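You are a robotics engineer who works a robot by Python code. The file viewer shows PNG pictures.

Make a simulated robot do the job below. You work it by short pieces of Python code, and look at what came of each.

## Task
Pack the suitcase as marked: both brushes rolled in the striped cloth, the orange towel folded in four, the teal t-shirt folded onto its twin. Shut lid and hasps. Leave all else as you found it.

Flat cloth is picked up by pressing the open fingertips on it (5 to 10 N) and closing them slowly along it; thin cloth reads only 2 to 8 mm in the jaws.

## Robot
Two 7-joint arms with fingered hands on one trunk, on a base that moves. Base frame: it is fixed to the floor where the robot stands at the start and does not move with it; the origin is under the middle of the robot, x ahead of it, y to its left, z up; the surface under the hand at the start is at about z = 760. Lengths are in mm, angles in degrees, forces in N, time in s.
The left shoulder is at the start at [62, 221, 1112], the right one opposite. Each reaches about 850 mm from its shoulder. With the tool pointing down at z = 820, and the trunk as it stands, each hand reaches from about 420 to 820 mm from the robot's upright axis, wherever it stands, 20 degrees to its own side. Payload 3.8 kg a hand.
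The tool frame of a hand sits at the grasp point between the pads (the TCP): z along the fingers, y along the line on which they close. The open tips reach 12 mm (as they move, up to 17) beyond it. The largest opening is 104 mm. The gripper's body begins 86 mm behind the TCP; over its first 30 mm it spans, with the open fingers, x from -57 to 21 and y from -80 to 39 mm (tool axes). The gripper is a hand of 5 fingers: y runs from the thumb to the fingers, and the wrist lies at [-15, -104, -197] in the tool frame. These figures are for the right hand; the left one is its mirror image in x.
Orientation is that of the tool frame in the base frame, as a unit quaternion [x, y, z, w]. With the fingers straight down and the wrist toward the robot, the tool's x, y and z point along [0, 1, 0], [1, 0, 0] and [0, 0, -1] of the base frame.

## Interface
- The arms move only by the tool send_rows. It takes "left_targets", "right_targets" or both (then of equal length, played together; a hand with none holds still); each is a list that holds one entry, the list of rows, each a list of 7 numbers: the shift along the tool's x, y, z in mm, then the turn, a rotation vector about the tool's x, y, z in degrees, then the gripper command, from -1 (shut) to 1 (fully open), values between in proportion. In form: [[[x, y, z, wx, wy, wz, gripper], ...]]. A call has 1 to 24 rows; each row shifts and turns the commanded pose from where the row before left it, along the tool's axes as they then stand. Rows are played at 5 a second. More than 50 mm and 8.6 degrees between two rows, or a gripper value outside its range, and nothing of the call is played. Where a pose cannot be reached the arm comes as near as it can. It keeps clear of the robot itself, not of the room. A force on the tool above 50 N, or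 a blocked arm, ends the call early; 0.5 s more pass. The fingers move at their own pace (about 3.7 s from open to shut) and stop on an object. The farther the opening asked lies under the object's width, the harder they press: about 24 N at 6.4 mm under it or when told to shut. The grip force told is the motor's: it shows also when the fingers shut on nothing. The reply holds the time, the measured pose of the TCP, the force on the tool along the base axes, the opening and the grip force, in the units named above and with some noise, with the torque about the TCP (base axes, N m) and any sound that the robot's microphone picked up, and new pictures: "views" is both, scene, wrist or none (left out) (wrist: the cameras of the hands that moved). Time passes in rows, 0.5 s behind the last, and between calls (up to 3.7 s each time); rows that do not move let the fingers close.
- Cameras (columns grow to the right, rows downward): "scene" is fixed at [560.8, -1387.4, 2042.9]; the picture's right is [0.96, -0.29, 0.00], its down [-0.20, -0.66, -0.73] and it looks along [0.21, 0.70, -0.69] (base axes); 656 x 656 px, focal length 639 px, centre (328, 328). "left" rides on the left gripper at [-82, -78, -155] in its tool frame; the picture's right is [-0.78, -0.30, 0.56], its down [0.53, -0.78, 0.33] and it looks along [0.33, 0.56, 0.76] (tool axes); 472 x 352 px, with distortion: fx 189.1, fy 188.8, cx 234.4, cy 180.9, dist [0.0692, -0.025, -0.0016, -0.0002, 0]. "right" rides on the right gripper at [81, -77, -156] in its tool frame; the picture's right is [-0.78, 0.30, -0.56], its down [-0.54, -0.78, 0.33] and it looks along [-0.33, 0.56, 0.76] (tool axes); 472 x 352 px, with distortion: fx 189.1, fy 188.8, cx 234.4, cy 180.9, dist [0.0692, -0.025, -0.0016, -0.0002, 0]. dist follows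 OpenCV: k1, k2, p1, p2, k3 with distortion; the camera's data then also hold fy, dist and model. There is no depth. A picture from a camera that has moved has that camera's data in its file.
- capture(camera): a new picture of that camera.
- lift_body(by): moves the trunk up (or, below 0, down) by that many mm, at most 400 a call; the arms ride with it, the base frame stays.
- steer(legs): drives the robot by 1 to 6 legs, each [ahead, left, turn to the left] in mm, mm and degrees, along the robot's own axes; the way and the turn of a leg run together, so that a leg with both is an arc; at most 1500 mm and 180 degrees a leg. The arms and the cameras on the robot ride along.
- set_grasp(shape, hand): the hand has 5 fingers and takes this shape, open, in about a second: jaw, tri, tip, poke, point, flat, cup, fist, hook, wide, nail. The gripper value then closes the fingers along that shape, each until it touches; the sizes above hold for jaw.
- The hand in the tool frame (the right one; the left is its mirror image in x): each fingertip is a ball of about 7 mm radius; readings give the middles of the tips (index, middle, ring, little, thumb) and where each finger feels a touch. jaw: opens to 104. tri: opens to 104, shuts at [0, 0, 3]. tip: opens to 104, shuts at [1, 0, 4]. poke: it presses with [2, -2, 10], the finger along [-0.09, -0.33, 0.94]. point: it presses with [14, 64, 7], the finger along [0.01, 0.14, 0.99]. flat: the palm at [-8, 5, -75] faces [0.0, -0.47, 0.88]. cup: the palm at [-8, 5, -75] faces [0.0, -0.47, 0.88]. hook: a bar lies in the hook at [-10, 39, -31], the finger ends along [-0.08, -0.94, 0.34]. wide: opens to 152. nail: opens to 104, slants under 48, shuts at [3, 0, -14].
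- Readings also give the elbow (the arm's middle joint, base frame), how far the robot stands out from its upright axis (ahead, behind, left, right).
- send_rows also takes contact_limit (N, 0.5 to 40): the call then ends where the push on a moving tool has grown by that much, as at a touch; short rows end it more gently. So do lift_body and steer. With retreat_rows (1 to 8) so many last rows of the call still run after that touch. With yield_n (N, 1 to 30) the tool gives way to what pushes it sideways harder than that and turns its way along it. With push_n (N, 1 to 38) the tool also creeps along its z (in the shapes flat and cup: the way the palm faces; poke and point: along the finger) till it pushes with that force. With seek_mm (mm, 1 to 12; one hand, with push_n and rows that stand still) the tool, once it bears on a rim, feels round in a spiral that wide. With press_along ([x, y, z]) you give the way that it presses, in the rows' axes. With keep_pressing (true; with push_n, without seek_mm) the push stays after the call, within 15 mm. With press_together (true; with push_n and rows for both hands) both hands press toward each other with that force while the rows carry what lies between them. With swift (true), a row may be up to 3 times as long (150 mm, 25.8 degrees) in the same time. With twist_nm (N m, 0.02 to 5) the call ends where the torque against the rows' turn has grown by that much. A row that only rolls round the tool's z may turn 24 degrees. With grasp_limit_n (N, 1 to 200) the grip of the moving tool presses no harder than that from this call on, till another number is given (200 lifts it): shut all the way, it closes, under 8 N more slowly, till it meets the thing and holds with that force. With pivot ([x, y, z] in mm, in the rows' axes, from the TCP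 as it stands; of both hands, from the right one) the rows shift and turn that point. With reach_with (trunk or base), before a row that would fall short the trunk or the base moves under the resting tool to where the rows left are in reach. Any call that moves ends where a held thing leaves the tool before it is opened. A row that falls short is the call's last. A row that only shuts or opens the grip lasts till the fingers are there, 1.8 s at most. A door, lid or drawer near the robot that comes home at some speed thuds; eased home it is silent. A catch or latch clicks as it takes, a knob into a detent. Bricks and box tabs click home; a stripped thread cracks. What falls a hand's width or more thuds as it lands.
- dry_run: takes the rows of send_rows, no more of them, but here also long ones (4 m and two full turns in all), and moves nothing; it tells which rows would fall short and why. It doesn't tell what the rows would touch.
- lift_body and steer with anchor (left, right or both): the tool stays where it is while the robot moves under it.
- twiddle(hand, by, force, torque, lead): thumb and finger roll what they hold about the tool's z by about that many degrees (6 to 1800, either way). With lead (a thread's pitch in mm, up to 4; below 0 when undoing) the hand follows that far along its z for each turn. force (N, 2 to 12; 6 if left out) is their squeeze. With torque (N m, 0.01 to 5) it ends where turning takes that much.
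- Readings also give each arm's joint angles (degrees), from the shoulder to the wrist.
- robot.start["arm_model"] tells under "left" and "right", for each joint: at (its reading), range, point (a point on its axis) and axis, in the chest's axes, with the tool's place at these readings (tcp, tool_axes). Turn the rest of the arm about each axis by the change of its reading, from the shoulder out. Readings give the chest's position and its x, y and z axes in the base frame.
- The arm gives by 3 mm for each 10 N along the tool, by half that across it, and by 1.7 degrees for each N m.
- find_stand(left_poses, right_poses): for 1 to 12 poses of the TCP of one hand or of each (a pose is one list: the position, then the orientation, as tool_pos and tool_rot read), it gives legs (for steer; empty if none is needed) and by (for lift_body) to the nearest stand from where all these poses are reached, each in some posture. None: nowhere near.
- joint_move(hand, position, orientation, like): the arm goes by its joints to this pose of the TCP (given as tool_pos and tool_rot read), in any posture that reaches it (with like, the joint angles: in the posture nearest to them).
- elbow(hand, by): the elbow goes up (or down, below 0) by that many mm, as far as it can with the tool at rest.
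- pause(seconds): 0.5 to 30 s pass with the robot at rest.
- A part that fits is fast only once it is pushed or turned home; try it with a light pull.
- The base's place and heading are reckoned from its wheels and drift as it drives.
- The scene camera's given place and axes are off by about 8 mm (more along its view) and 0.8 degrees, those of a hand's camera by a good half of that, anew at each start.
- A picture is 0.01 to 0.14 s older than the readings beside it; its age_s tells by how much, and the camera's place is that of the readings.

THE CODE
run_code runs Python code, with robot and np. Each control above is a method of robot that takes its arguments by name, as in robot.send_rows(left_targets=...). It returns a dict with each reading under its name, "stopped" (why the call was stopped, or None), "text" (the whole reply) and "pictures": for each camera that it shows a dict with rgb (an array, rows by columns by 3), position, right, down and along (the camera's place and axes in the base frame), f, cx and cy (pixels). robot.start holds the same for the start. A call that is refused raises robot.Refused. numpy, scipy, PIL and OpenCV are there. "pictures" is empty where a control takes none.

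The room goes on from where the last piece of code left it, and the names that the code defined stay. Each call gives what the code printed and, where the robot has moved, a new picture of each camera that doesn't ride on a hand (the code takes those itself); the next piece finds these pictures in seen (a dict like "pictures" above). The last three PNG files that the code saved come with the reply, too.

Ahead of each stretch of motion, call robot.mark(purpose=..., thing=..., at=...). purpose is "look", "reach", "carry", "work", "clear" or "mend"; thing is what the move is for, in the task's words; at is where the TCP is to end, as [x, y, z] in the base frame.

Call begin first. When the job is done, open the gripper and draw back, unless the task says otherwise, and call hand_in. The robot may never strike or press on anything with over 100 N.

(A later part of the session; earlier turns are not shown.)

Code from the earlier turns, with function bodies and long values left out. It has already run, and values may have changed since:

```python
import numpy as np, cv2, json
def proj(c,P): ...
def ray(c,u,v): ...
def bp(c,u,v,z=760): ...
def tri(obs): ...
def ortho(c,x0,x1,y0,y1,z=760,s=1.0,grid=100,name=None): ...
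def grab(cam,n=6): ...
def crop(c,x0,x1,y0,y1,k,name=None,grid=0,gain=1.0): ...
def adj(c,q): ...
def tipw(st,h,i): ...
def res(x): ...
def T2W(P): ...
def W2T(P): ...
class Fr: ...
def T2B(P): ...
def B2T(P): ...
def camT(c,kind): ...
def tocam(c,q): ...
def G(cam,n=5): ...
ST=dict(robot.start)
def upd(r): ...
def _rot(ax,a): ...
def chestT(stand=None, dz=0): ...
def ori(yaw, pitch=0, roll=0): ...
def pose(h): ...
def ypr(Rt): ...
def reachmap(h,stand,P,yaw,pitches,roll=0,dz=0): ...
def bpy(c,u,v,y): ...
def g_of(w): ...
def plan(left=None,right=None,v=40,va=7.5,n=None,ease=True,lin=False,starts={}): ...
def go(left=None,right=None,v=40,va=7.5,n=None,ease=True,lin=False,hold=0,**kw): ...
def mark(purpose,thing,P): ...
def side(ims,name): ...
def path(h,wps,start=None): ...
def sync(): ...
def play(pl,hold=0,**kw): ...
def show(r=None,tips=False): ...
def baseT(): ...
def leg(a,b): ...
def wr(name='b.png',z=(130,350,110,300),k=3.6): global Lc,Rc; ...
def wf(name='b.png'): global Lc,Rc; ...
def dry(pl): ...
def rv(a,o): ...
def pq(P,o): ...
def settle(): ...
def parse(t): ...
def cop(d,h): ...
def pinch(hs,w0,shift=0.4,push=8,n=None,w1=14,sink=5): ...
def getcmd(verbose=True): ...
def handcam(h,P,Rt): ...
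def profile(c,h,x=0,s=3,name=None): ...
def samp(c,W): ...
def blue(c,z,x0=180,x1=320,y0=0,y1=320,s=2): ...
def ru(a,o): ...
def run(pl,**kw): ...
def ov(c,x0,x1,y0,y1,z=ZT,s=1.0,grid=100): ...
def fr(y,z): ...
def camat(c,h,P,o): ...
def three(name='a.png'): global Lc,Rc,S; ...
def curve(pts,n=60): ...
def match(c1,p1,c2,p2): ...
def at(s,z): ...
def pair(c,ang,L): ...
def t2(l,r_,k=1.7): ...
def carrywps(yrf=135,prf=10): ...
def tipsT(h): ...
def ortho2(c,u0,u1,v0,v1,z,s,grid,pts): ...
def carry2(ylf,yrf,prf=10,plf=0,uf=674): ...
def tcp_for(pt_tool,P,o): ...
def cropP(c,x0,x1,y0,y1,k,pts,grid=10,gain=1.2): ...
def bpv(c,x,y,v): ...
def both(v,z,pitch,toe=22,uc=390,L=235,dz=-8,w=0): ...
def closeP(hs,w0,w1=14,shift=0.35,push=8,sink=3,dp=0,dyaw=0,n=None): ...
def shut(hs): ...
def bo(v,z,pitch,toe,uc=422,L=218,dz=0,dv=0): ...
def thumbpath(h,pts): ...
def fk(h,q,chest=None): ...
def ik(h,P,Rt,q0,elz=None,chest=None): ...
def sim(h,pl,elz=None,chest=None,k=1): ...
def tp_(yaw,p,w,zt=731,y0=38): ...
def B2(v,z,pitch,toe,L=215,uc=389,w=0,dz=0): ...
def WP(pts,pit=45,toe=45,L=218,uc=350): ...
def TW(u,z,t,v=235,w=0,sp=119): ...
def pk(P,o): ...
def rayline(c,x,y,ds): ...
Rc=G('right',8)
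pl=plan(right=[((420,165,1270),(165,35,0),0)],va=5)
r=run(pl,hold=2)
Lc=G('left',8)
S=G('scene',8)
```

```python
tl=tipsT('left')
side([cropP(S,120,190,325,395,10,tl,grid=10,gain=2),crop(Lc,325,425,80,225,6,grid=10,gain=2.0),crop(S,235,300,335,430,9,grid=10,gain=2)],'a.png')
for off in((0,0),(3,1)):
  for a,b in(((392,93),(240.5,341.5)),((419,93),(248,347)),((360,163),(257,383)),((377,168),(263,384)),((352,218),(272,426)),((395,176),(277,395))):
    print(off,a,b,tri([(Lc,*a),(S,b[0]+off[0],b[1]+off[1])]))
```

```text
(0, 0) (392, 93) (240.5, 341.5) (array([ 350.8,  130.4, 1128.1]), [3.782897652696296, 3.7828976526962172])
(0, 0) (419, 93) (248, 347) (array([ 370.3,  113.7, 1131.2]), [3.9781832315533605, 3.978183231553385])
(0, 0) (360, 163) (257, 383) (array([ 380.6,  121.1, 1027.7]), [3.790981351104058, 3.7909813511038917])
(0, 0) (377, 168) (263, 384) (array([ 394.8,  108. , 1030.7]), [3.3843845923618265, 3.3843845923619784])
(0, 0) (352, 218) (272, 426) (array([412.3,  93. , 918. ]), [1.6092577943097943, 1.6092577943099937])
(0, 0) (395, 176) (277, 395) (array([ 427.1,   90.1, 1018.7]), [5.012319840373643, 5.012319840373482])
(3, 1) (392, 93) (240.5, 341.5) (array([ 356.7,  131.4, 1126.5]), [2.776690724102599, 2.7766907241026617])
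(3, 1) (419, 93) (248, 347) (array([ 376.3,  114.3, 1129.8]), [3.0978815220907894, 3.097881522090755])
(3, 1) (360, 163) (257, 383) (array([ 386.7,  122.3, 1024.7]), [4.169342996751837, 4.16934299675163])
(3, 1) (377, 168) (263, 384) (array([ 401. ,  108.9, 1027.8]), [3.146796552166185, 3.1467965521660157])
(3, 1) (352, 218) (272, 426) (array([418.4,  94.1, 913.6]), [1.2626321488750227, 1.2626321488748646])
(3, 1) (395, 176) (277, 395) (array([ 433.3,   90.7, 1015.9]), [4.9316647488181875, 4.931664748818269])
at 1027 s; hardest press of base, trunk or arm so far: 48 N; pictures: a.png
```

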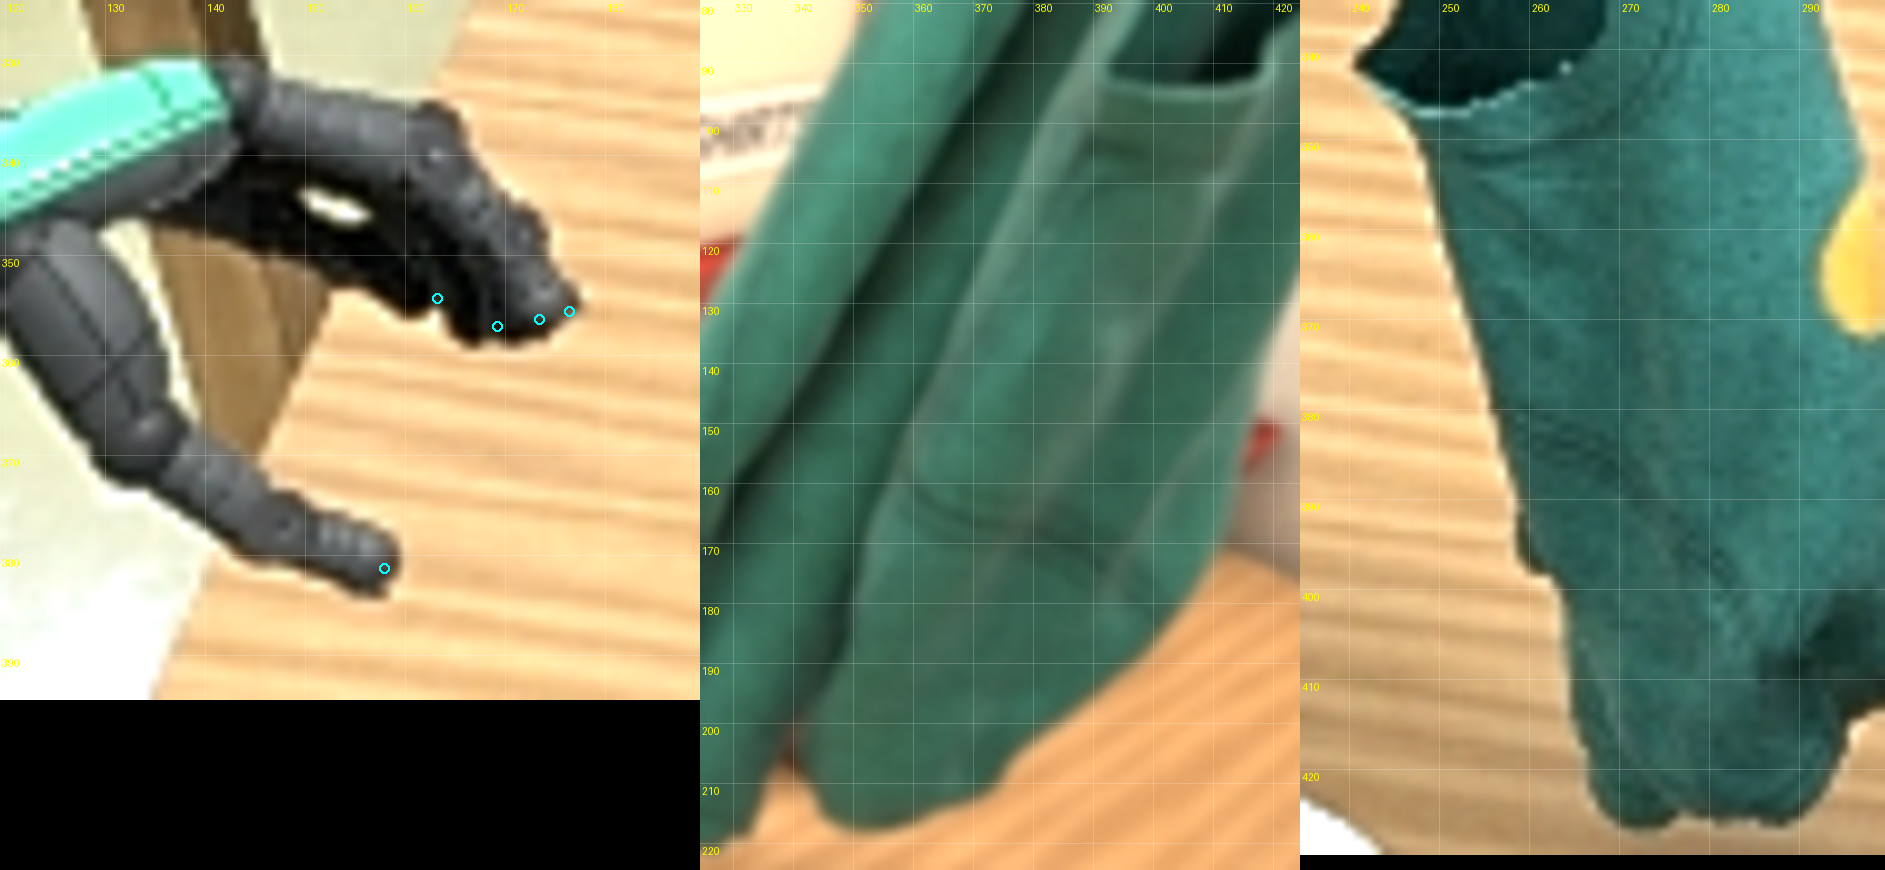

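```python
getcmd(False)
o=(70,0,-76);z=ori(*o).apply([0,0,1]);Pg=np.array([399,116,1029.]);print(z)
pl=plan(left=[(Pg-z*52,o,48)],v=28);print(dry(pl))
mark('reach','teal t-shirt',Pg)
r=run(pl);show(r);print(tipsT('left'))
Lc=G('left',8);S=G('scene',8)
P2=[Pg,(385,122,1026),(354,131,1127),(415,94,915)]
side([cropP(Lc,130,400,70,340,3.5,P2,grid=20,gain=1.8),cropP(S,200,340,290,450,5.8,P2,grid=10,gain=1.8)],'a.png')
```

```text
[ 0.9 -0.3 -0.2]
every row is in reach
L [ 352.   133.1 1041.3] ypr [ 69.9  -0.1 -76.1] w 49.0 gf 0.1 F [-0.3 -0.1  1.1] q [104, 54, -67, 120, 110, -29, 68]
R [ 419.9  165.  1269.7] ypr [165.3  34.8   0.1] w 0.0 gf 24.1 F [-0.6 -1.3 -1.1] q [128, 36, -37, 70, 118, -87, -16]
t 1029.2 stopped None {'hardest press of base, trunk or arm so far': '48 N', 'stops so far': 1}
[[ 367.9  161.2 1046.1]
 [ 364.4  162.7 1029. ]
 [ 356.9  165.1 1015.8]
 [ 343.4  172.1 1003.3]
 [ 343.2  101.4 1040. ]]
at 1029 s; hardest press of base, trunk or arm so far: 48 N; pictures: scene, a.png
```

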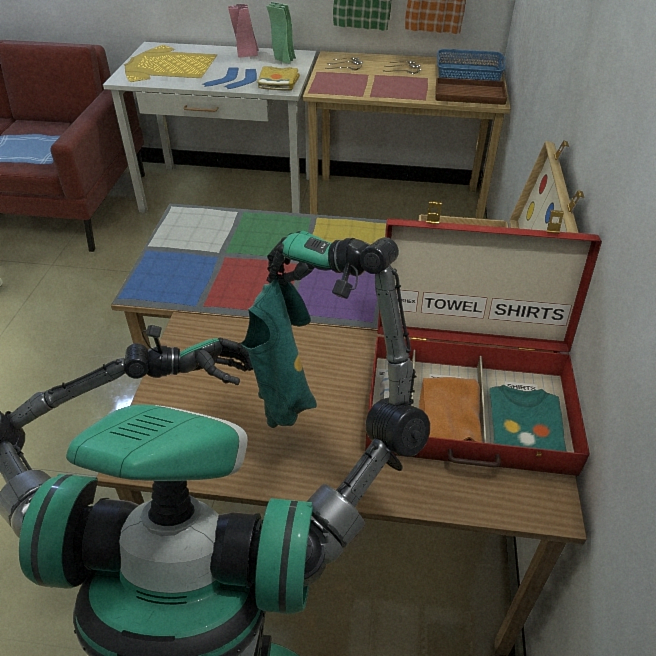

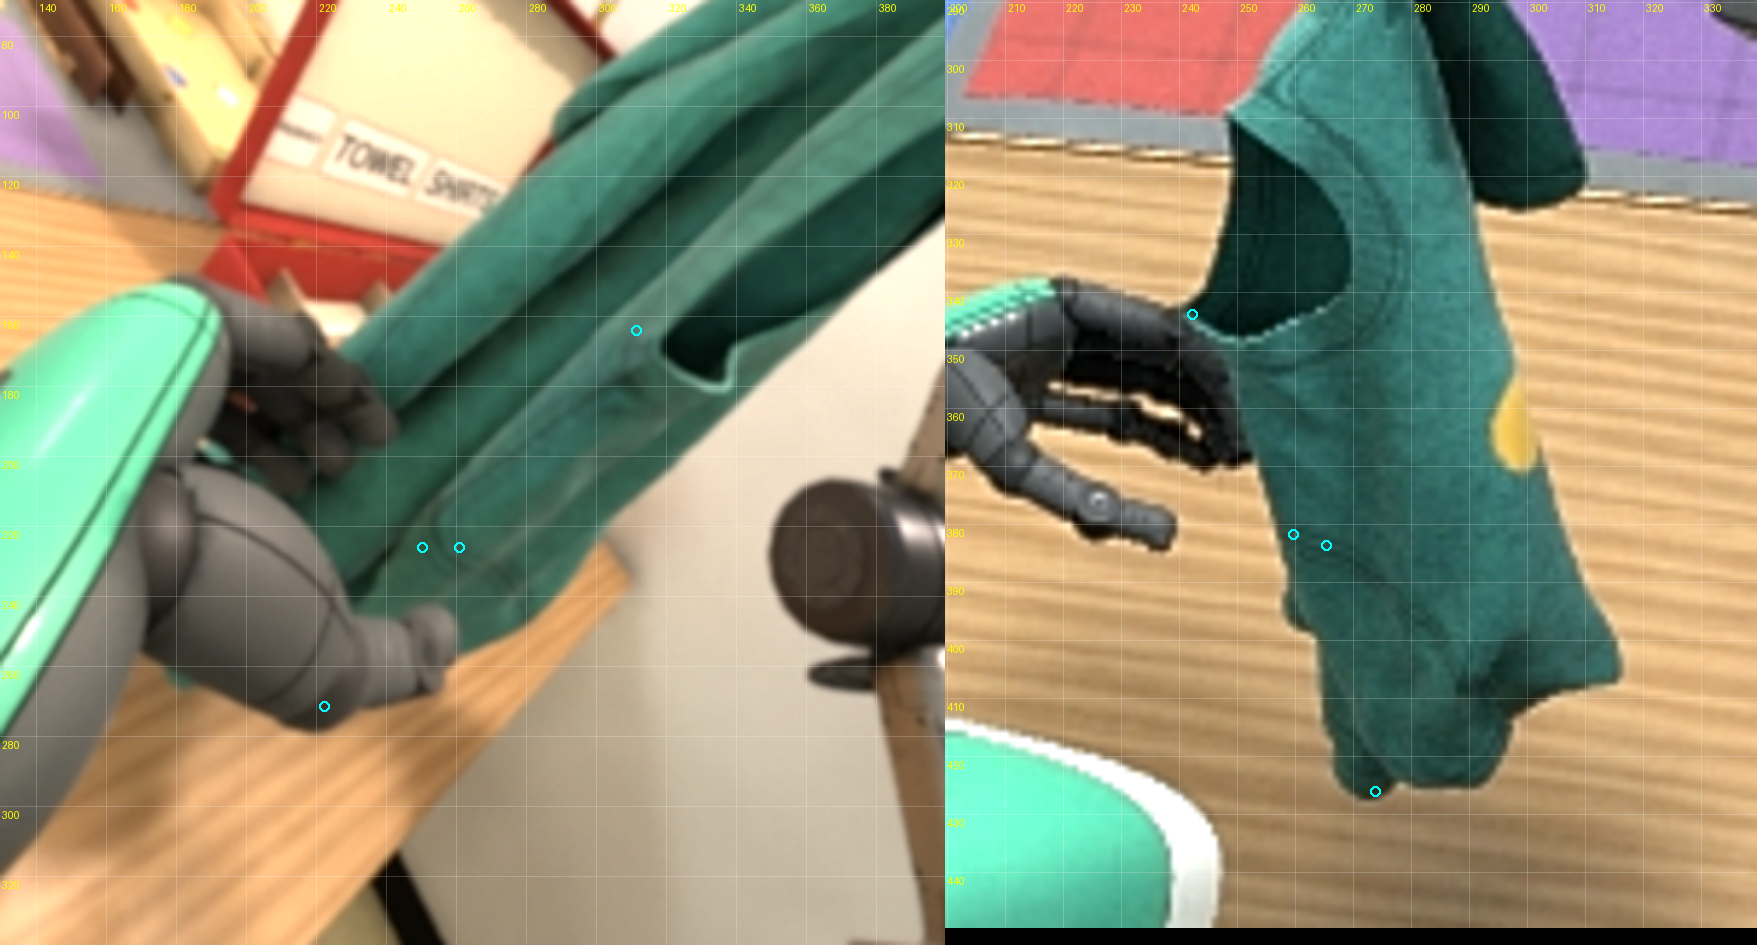

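```python
Pg=np.array([402,114,1032.])
r=run(plan(left=[(Pg,o,48)],n=5))
r=go(left=[(None,None,0)],n=1,hold=5);show(r)
Lc=G('left',8);S=G('scene',8)
side([crop(Lc,130,400,70,340,3.5,grid=20,gain=1.8),crop(S,200,340,290,450,5.8,grid=10,gain=1.8)],'a.png')
```

```text
L [ 402.5  114.8 1031.7] ypr [ 70.   0. -76.] w 0.0 gf 23.8 F [-0.3 -0.3  1. ] q [109, 48, -74, 123, 91, -24, 87]
R [ 419.9  165.3 1269.8] ypr [165.3  34.8   0.1] w 0.0 gf 24.0 F [-0.6 -1.4 -1.2] q [128, 36, -37, 70, 118, -87, -16]
t 1034.4 stopped None {'left_mean force': [-0.36, -0.05, 0.94], 'right_mean force': [-1.09, -0.9, -1.18], 'hardest press of base, trunk or arm so far': '48 N', 'stops so far': 1}
at 1035 s; hardest press of base, trunk or arm so far: 48 N; pictures: scene, a.png
```

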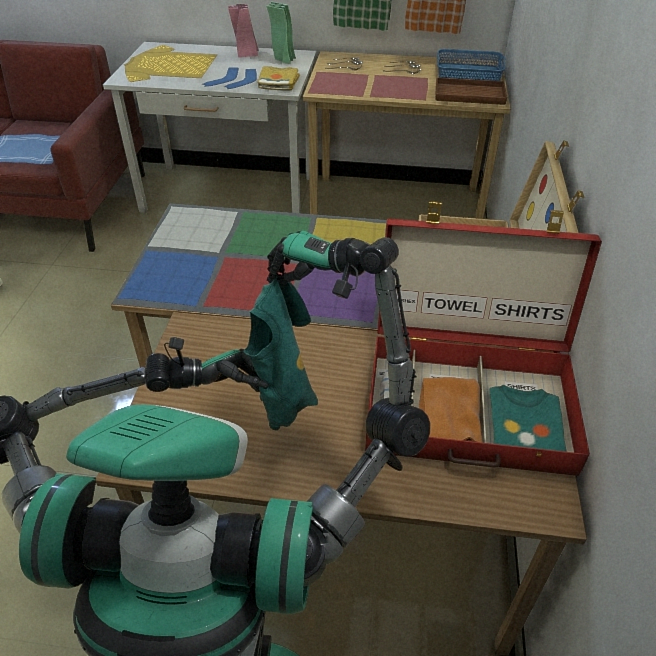

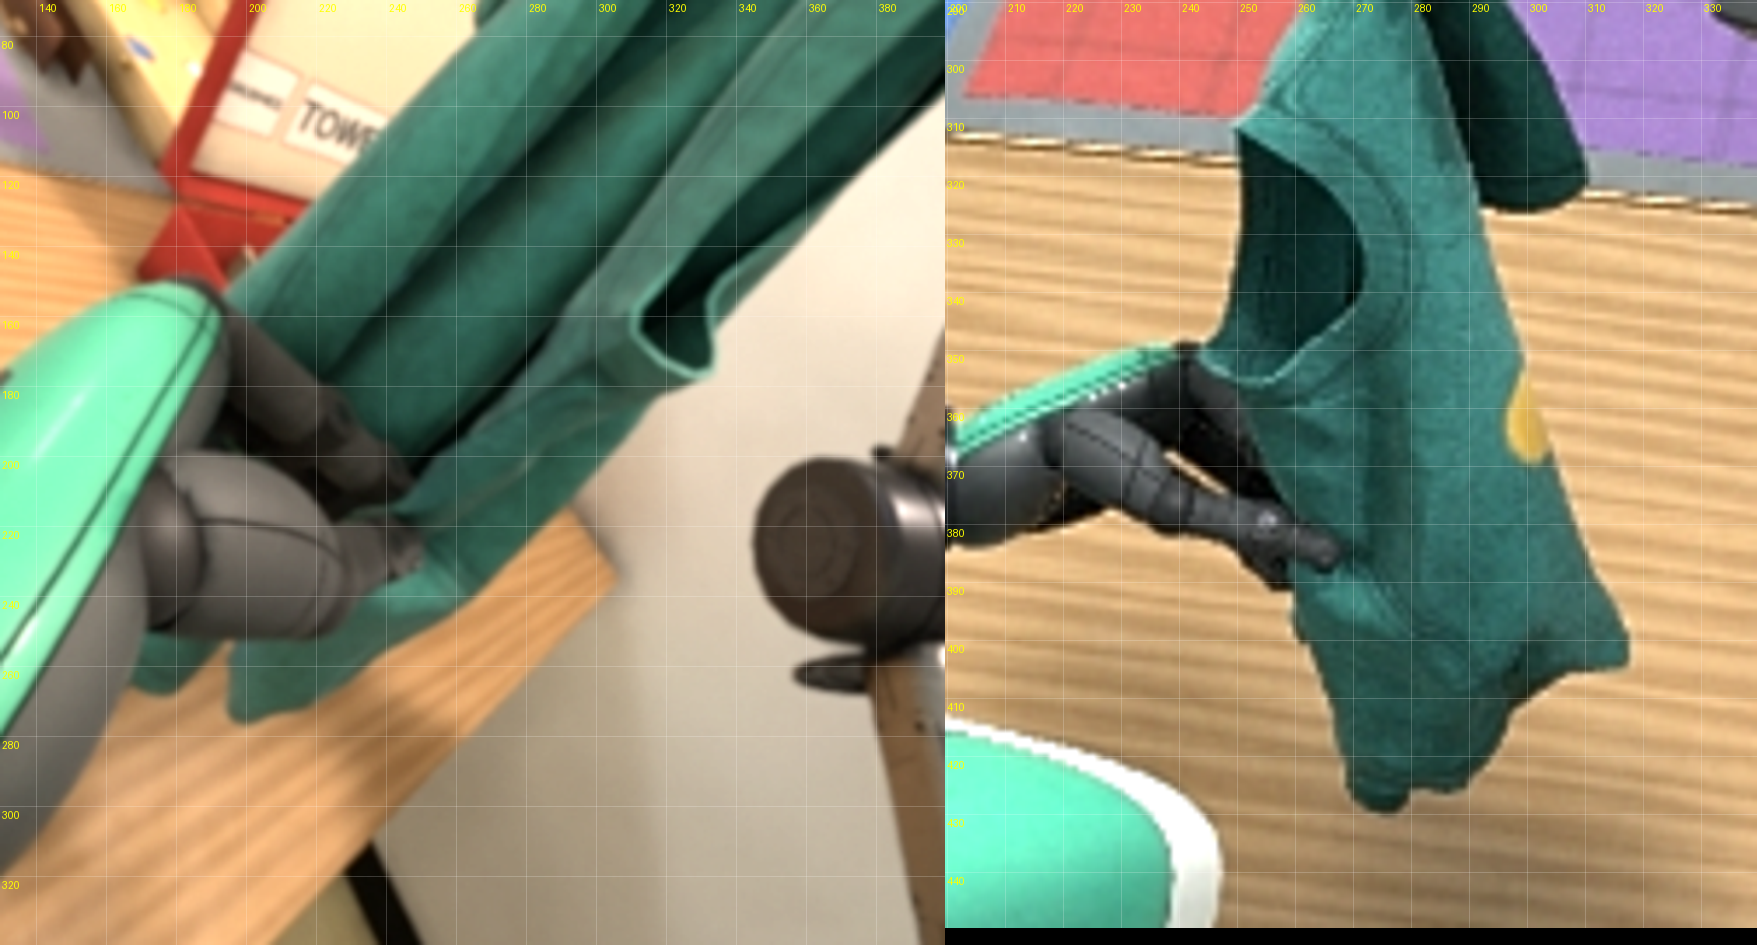

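```python
getcmd(False)
WL=[((320,150,1050),(70,12,-52),0),((225,195,1130),(72,25,-25),0),((185,225,1225),(75,35,0),0)]
WR=[((421,185,1255),(145,35,0),0),((423,208,1238),(122,35,0),0),((425,225,1225),(105,35,0),0)]
pl=plan(left=WL,right=WR,v=22,va=6);print(dry(pl))
print(np.round(np.linalg.norm(pl['left']['P']-pl['right']['P'],axis=1)))
mark('work','teal t-shirt',(185,225,1225))
r=run(pl);show(r)
wf('w0.png');S=G('scene',8);crop(S,130,330,240,440,5,'a.png',grid=20,gain=1.6)
```

```text
every row is in reach
[243. 239. 236. 233. 231. 230. 228. 226. 225. 225. 226. 226. 228. 230. 233. 238. 240.]
L [ 185.9  224.3 1225.4] ypr [75.3 34.8  0. ] w 0.0 gf 23.8 F [-1.  -1.2 -0.4] q [147, 47, -72, 100, 76, -75, 44]
R [ 424.6  224.5 1225.6] ypr [105.1  35.3   0.2] w 0.0 gf 24.1 F [-1.2 -1.1 -0.7] q [135, 44, -57, 101, 68, -83, 42]
t 1038.5 stopped None {'hardest press of base, trunk or arm so far': '48 N', 'stops so far': 1}
at 1041 s; hardest press of base, trunk or arm so far: 48 N; pictures: scene, w0.png, a.png
```

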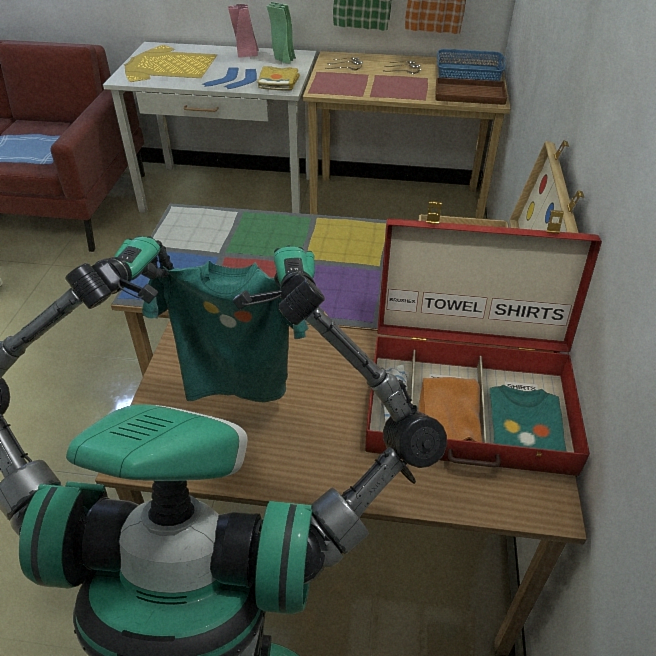

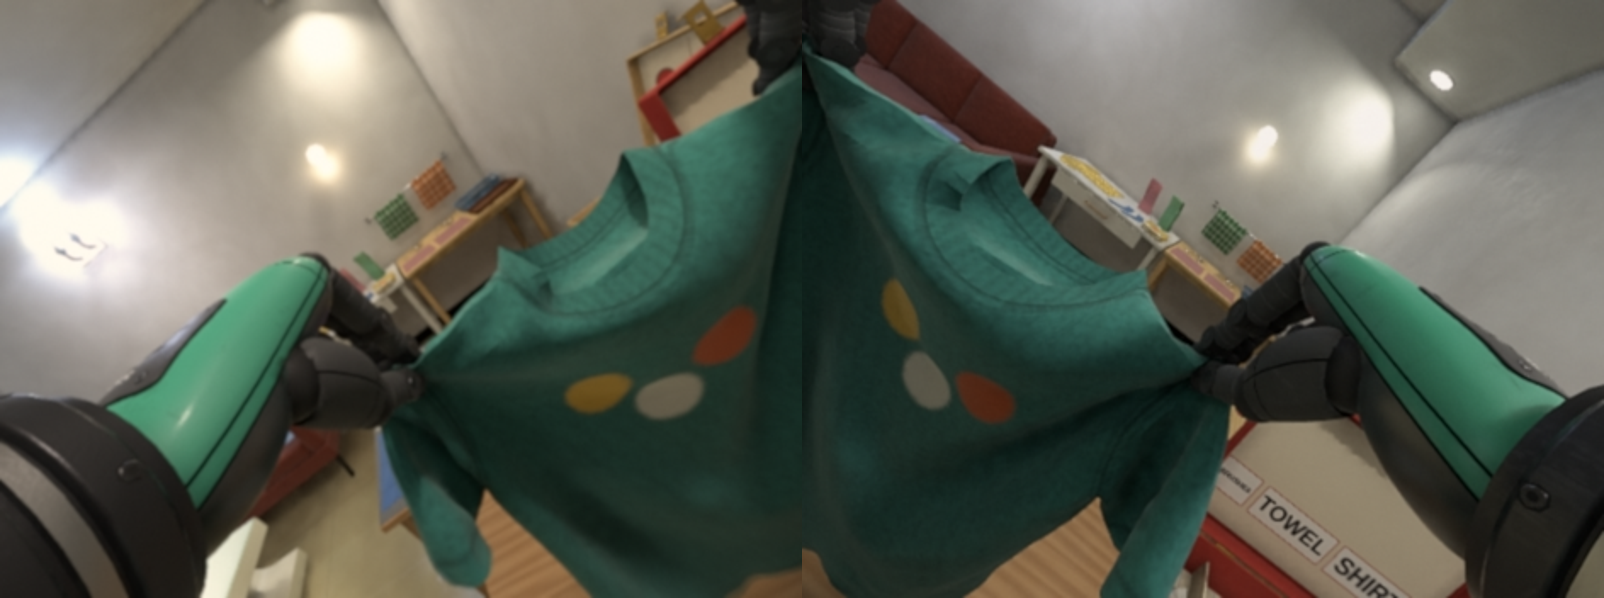

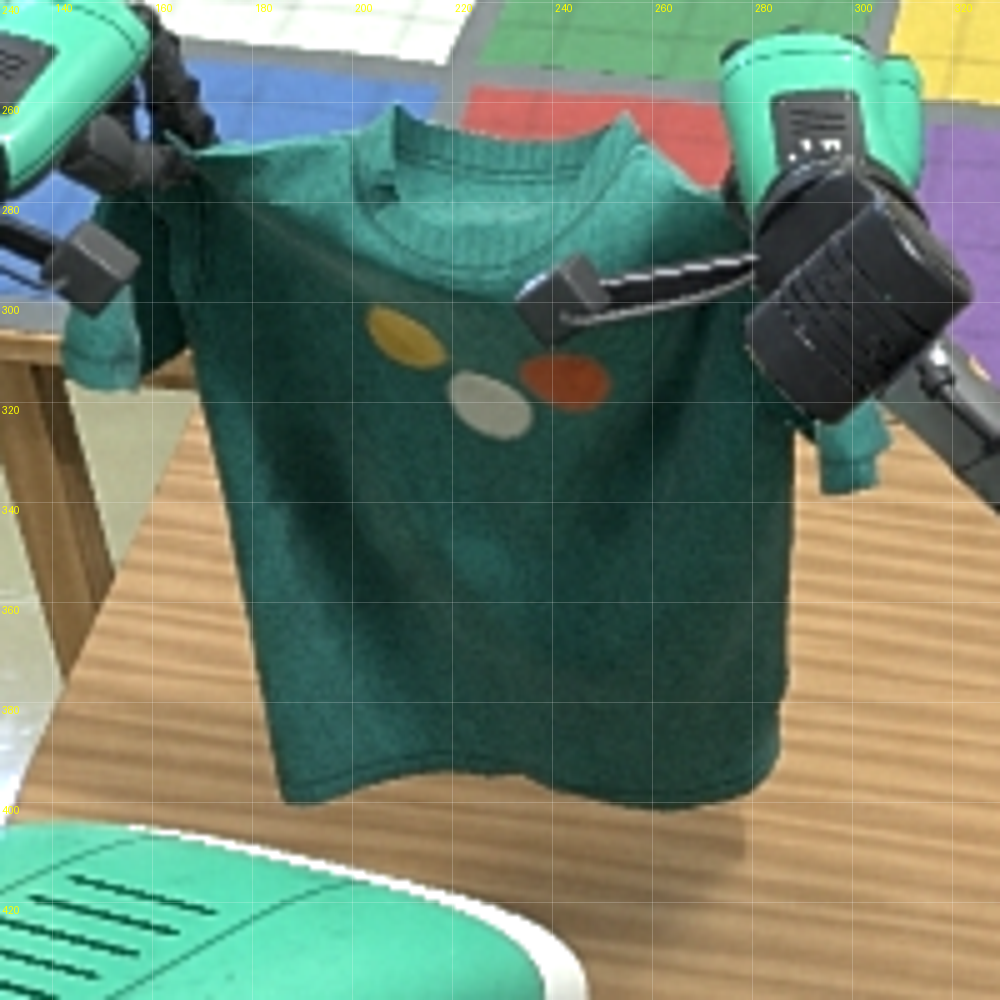

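```python
for v in(210,230,250): print(v,bpv(S,186,400,v),bpv(S,220,390,v),bpv(S,262,402,v),bpv(S,285,392,v),'armpits',bpv(S,167,310,v),bpv(S,288,324,v),'neck',bpv(S,209,260,v),bpv(S,255,262,v))
print(tri([(Lc,625/1.7,153/1.7),(Rc,(1145-802)/1.7-4,270/1.7-2)]),tri([(Lc,500/1.7,247/1.7),(Rc,(1012-802)/1.7-4,157/1.7-2)]))
def SW(v,z,pit,toe,L=243,uc=305,w=0): return both(v,z,pit,toe,uc,L,0,w)
W=[SW(380,1200,35,20),SW(490,1140,35,25),SW(485,1118,35,25),SW(400,1085,33,30),SW(290,1000,28,42),SW(190,890,20,55),SW(125,815,14,60),SW(105,792,12,62)]
pl=plan(left=[a for a,b in W],right=[b for a,b in W],v=40);print(dry(pl));sim('right',pl,k=3)
```

```text
210 [166.5 210.  828. ] [258.8 210.  879.8] [359.9 210.  851.5] [418.5 210.  897.4] armpits [ 170.   210.  1126.9] [ 434.4  210.  1119.2] neck [ 281.6  210.  1273.2] [ 374.9  210.  1278. ]
230 [156.7 230.  803. ] [250.8 230.  855.9] [354. 230. 827.] [413.8 230.  873.8] armpits [ 160.2  230.  1108.1] [ 430.1  230.  1100.2] neck [ 274.1  230.  1257.3] [ 369.4  230.  1262.3]
250 [146.8 250.  778.1] [242.9 250.  832. ] [348.2 250.  802.5] [409.1 250.  850.3] armpits [ 150.5  250.  1089.2] [ 425.7  250.  1081.2] neck [ 266.6  250.  1241.5] [ 363.8  250.  1246.5]
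(array([ 361.3,  245.3, 1237.1]), [1.210540518677174, 1.2105405186776872]) (array([ 274. ,  233.1, 1244.2]), [0.9983356155540023, 0.9983356155538599])
every row is in reach
0 [134, 43, -58, 98, 67, -80, 39] 0.0 [ 707.  -34. 1093.]
3 [129, 34, -60, 76, 67, -66, 24] 0.0 [ 668.   -1. 1082.]
6 [127, 16, -58, 35, 75, -53, -6] 0.0 [ 580.   32. 1085.]
9 [115, 33, -58, 68, 74, -53, 6] 0.0 [ 662.   18. 1024.]
12 [106, 50, -56, 96, 81, -55, 8] 0.0 [733. -31. 985.]
15 [95, 63, -55, 113, 91, -51, 1] 0.0 [775. -85. 962.]
18 [86, 74, -58, 126, 97, -47, -8] 0.0 [ 799. -134.  956.]
21 [80, 80, -63, 135, 93, -43, -11] 0.0 [ 809. -164.  958.]
at 1041 s; hardest press of base, trunk or arm so far: 48 N; pictures: scene
```

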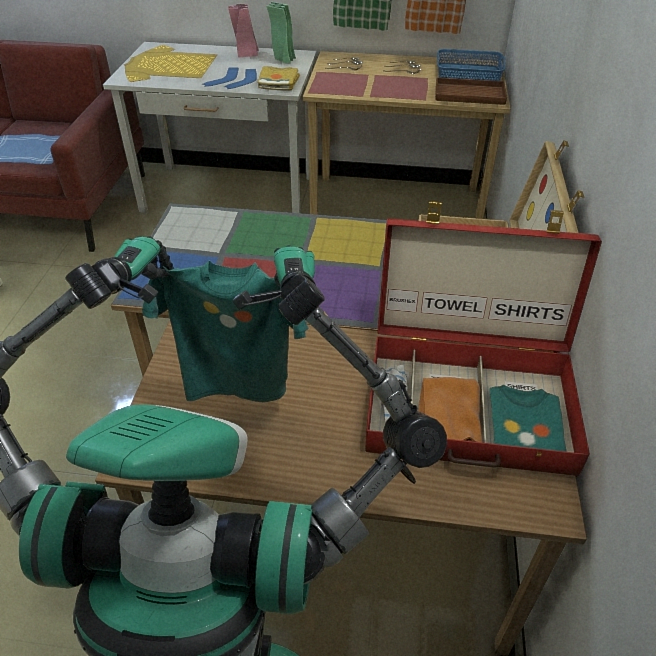

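```python
W=[SW(485,1178,35,22,246)]
W2=W+[SW(465,1140,35,24,246),SW(400,1105,33,30,246),SW(290,1012,28,42,246),SW(185,895,18,56,246),SW(110,818,10,66,246),SW(78,792,8,70,246)]
print(dry(plan(left=[a for a,b in W2],right=[b for a,b in W2],v=30)))
mark('carry','teal t-shirt',W2[-1][1][0])
r=run(plan(left=[a for a,b in W],right=[b for a,b in W],n=12));show(r)
S=G('scene',8);crop(S,150,340,200,380,5,'a.png',grid=20,gain=1.6)
```

```text
left hand would fall short: row 5 (row 5: the arm is stretched; short by 5.0 mm and 0.0 degrees; another posture of the arm reaches the last pose; with reach_with the robot looks for a place from which the rows are in reach)
L [ 182.8  484.2 1176.2] ypr [67.9 34.8  0. ] w 0.0 gf 23.7 F [-0.7 -1.1  0. ] q [137, 5, -74, 12, 96, -50, -17]
R [ 429.   484.9 1178.3] ypr [112.1  35.    0. ] w 0.0 gf 24.2 F [-1.3 -1.2 -0.9] q [132, 9, -56, 21, 75, -53, -12]
t 1044.2 stopped None {'hardest press of base, trunk or arm so far': '48 N', 'stops so far': 1}
at 1048 s; hardest press of base, trunk or arm so far: 48 N; pictures: scene, a.png
```

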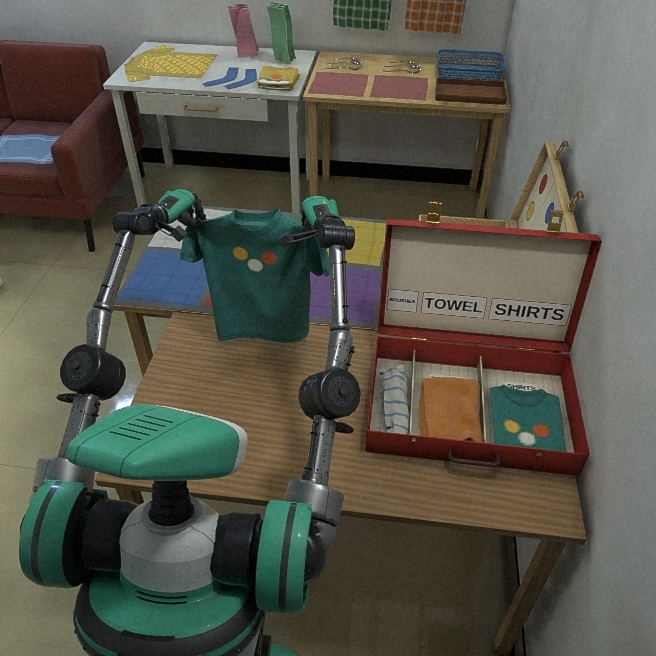

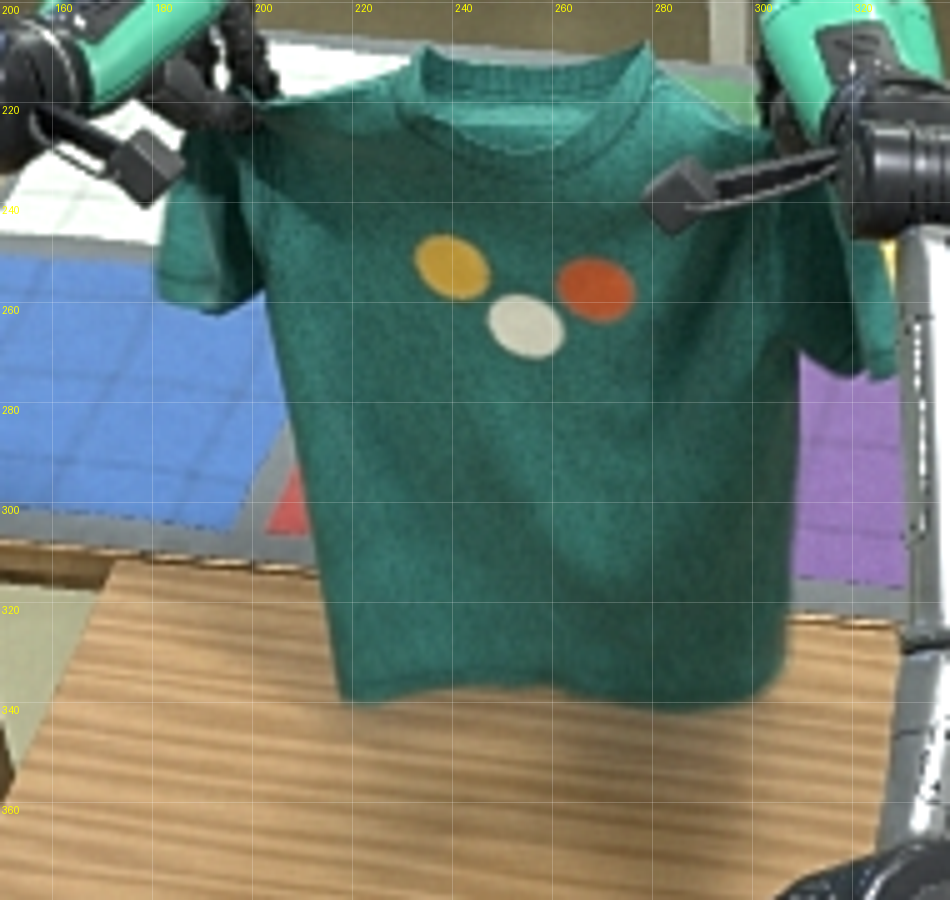

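```python
W=[SW(462,1145,35,24,246),SW(400,1112,33,30,246),SW(290,1018,28,42,246),SW(215,935,21,52,246)]
r=run(plan(left=[a for a,b in W],right=[b for a,b in W],v=24));show(r)
wf('w0.png');S=G('scene',8);crop(S,130,340,290,440,5,'a.png',grid=20,gain=1.6)
```

```text
L [182.  214.6 935.4] ypr [38.  21.2 -0.2] w 0.0 gf 24.1 F [-0.1 -0.7  0.2] q [108, 67, -71, 116, 101, -48, -5]
R [427.5 214.2 935.8] ypr [141.8  20.9   0.3] w 0.0 gf 24.2 F [-1.7 -0.9 -0.8] q [93, 66, -54, 117, 96, -54, -2]
t 1052.0 stopped None {'hardest press of base, trunk or arm so far': '48 N', 'stops so far': 1}
at 1052 s; hardest press of base, trunk or arm so far: 48 N; pictures: scene, w0.png, a.png
```

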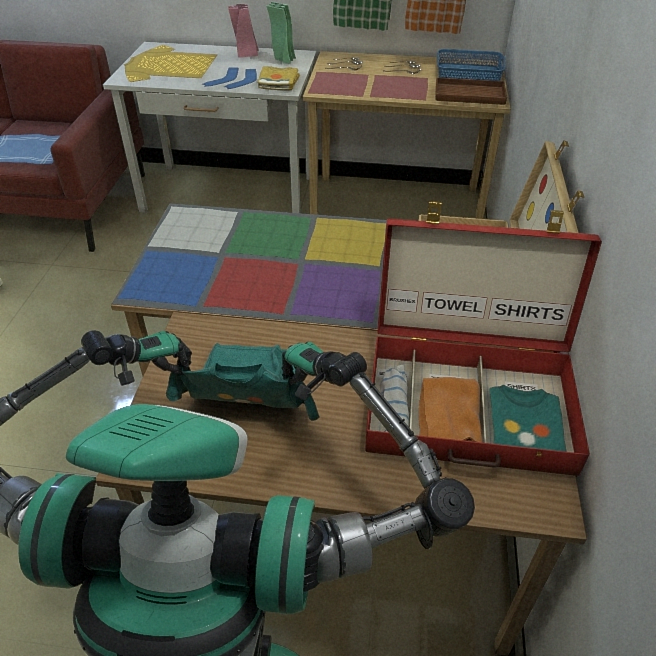

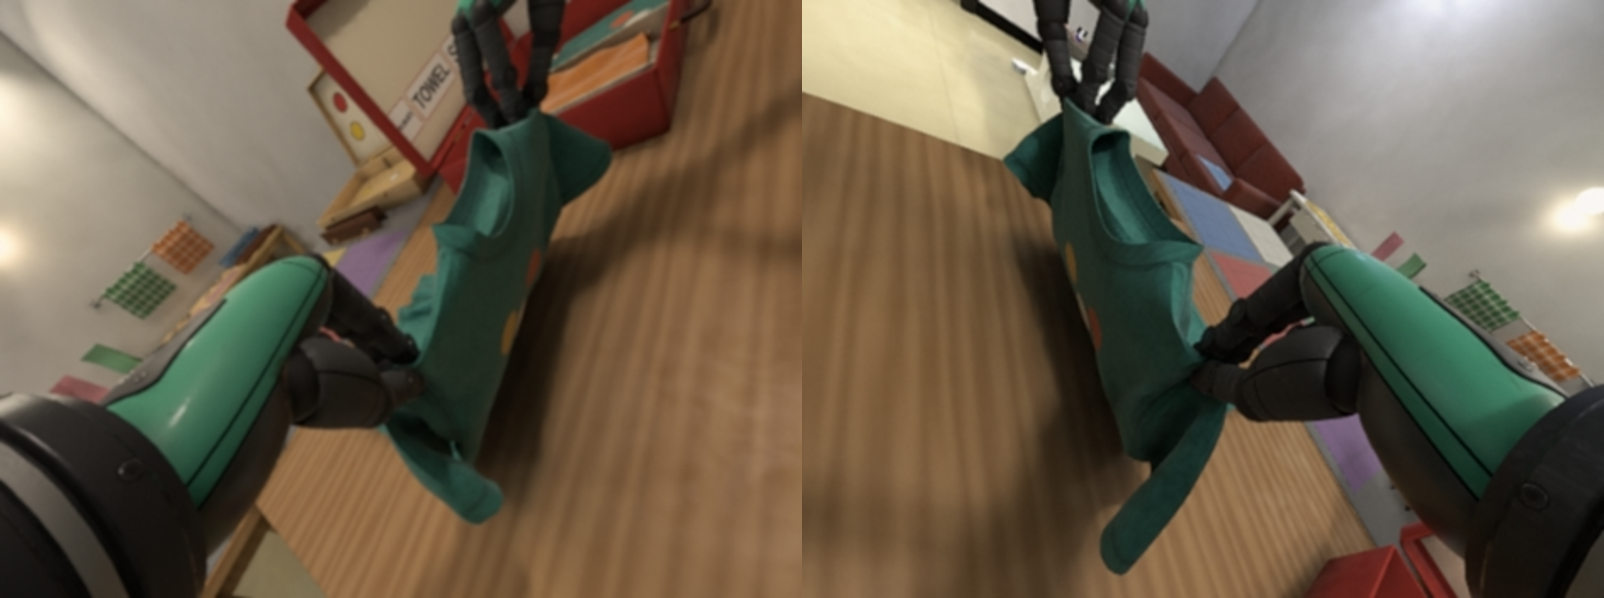

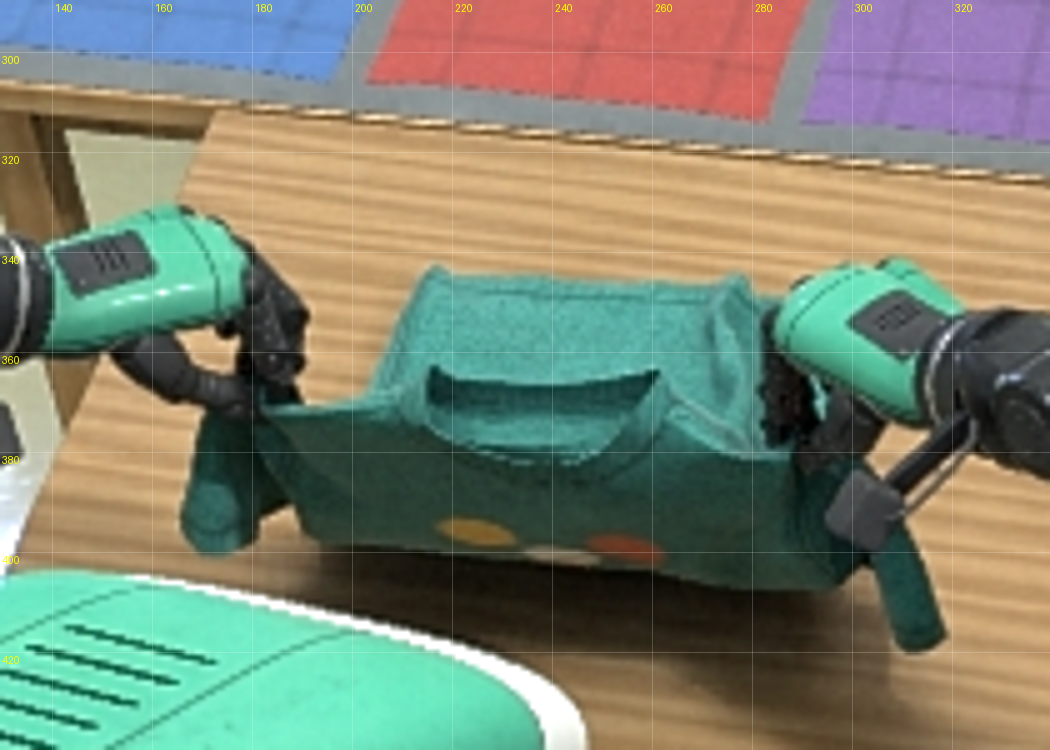

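```python
W=[SW(165,878,18,58,246),SW(110,820,15,64,246),SW(80,790,14,66,246)]
pl=plan(left=[a for a,b in W],right=[b for a,b in W],v=20);print(dry(pl))
r=run(pl);show(r)
wf('w0.png');S=G('scene',8);crop(S,130,340,310,480,5,'a.png',grid=20,gain=1.6)
```

```text
every row is in reach
L [182.4  79.7 790.6] ypr [23.9 13.7 -0.2] w 0.0 gf 23.5 F [ 0.3 -0.3  0.1] q [91, 84, -76, 137, 101, -39, -21]
R [427.6  79.6 791. ] ypr [155.7  14.2  -0.2] w 0.0 gf 23.8 F [-1.7 -1.1 -0.3] q [74, 85, -59, 139, 99, -39, -20]
t 1055.1 stopped None {'hardest press of base, trunk or arm so far': '48 N', 'stops so far': 1}
at 1055 s; hardest press of base, trunk or arm so far: 48 N; pictures: scene, w0.png, a.png
```

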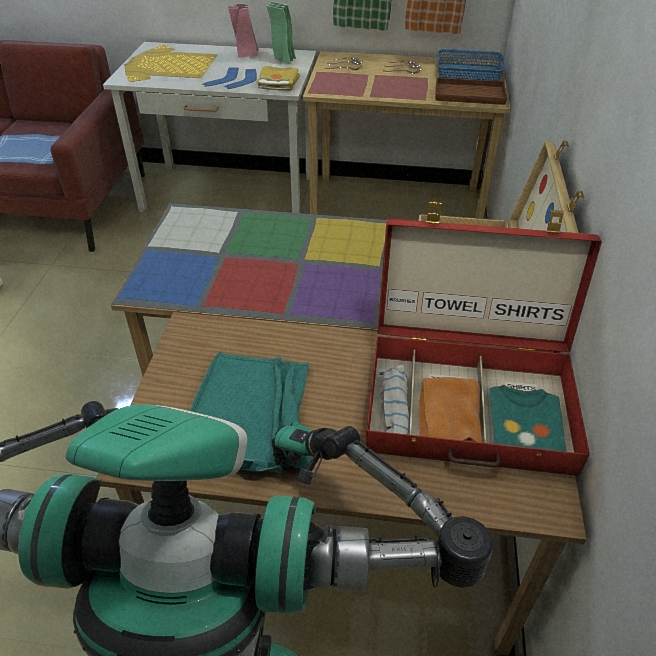

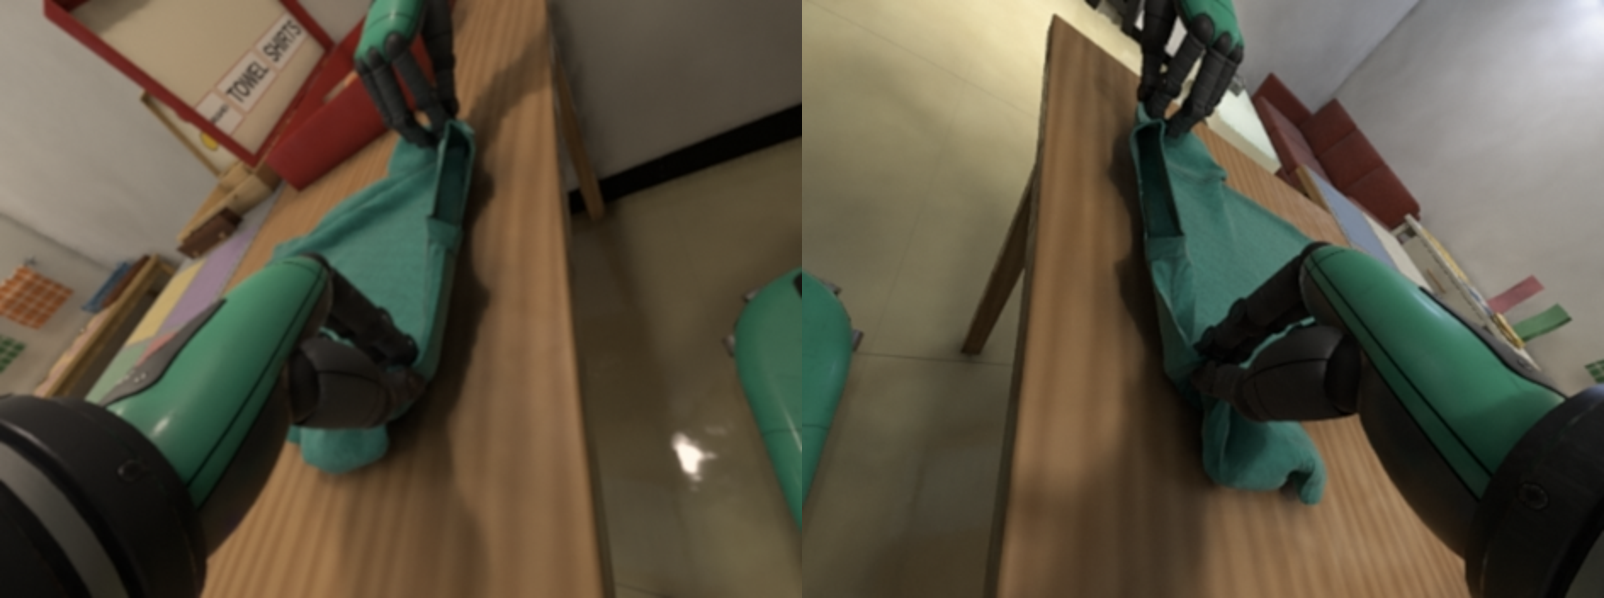

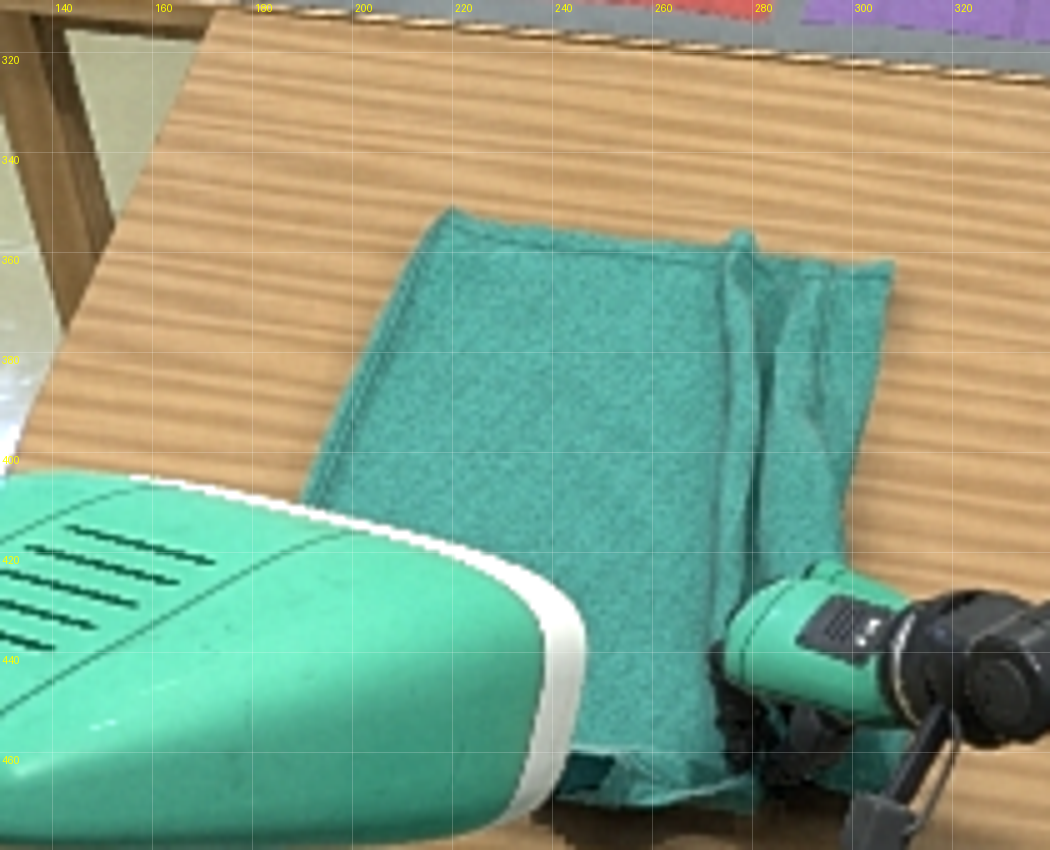

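```python
W=[SW(68,786,14,74,246),SW(58,786,14,80,252,w=20),SW(56,805,14,82,280,w=40)]
pl=plan(left=[a for a,b in W],right=[b for a,b in W],n=9,ease=False);print(dry(pl))
W3=[SW(90,860,14,75,330,w=44),SW(150,930,12,55,400,w=44)]
print(dry(plan(left=[a for a,b in W+W3],right=[b for a,b in W+W3],v=20)))
mark('clear','teal t-shirt',W3[-1][1][0])
r=run(pl)
r=run(plan(left=[a for a,b in W3],right=[b for a,b in W3],v=25));show(r)
wf('w0.png');S=G('scene',8)
side([ortho(Lc,20,600,0,520,z=772,s=1.6,grid=20),ortho(Rc,20,600,0,520,z=772,s=1.6,grid=20)],'a.png')
```

```text
every row is in reach
every row is in reach
L [104.7 150.1 931.1] ypr [34.7 12.  -0.2] w 44.0 gf 0.1 F [-0.3 -0.7  0.7] q [102, 80, -60, 120, 113, -62, -16]
R [505.2 150.1 931. ] ypr [145.   12.1   0.2] w 43.7 gf 0.0 F [-0.8 -1.  -0.6] q [86, 81, -44, 121, 110, -64, -14]
t 1059.9 stopped None {'hardest press of base, trunk or arm so far': '48 N', 'stops so far': 1}
at 1060 s; hardest press of base, trunk or arm so far: 48 N; pictures: scene, w0.png, a.png
```

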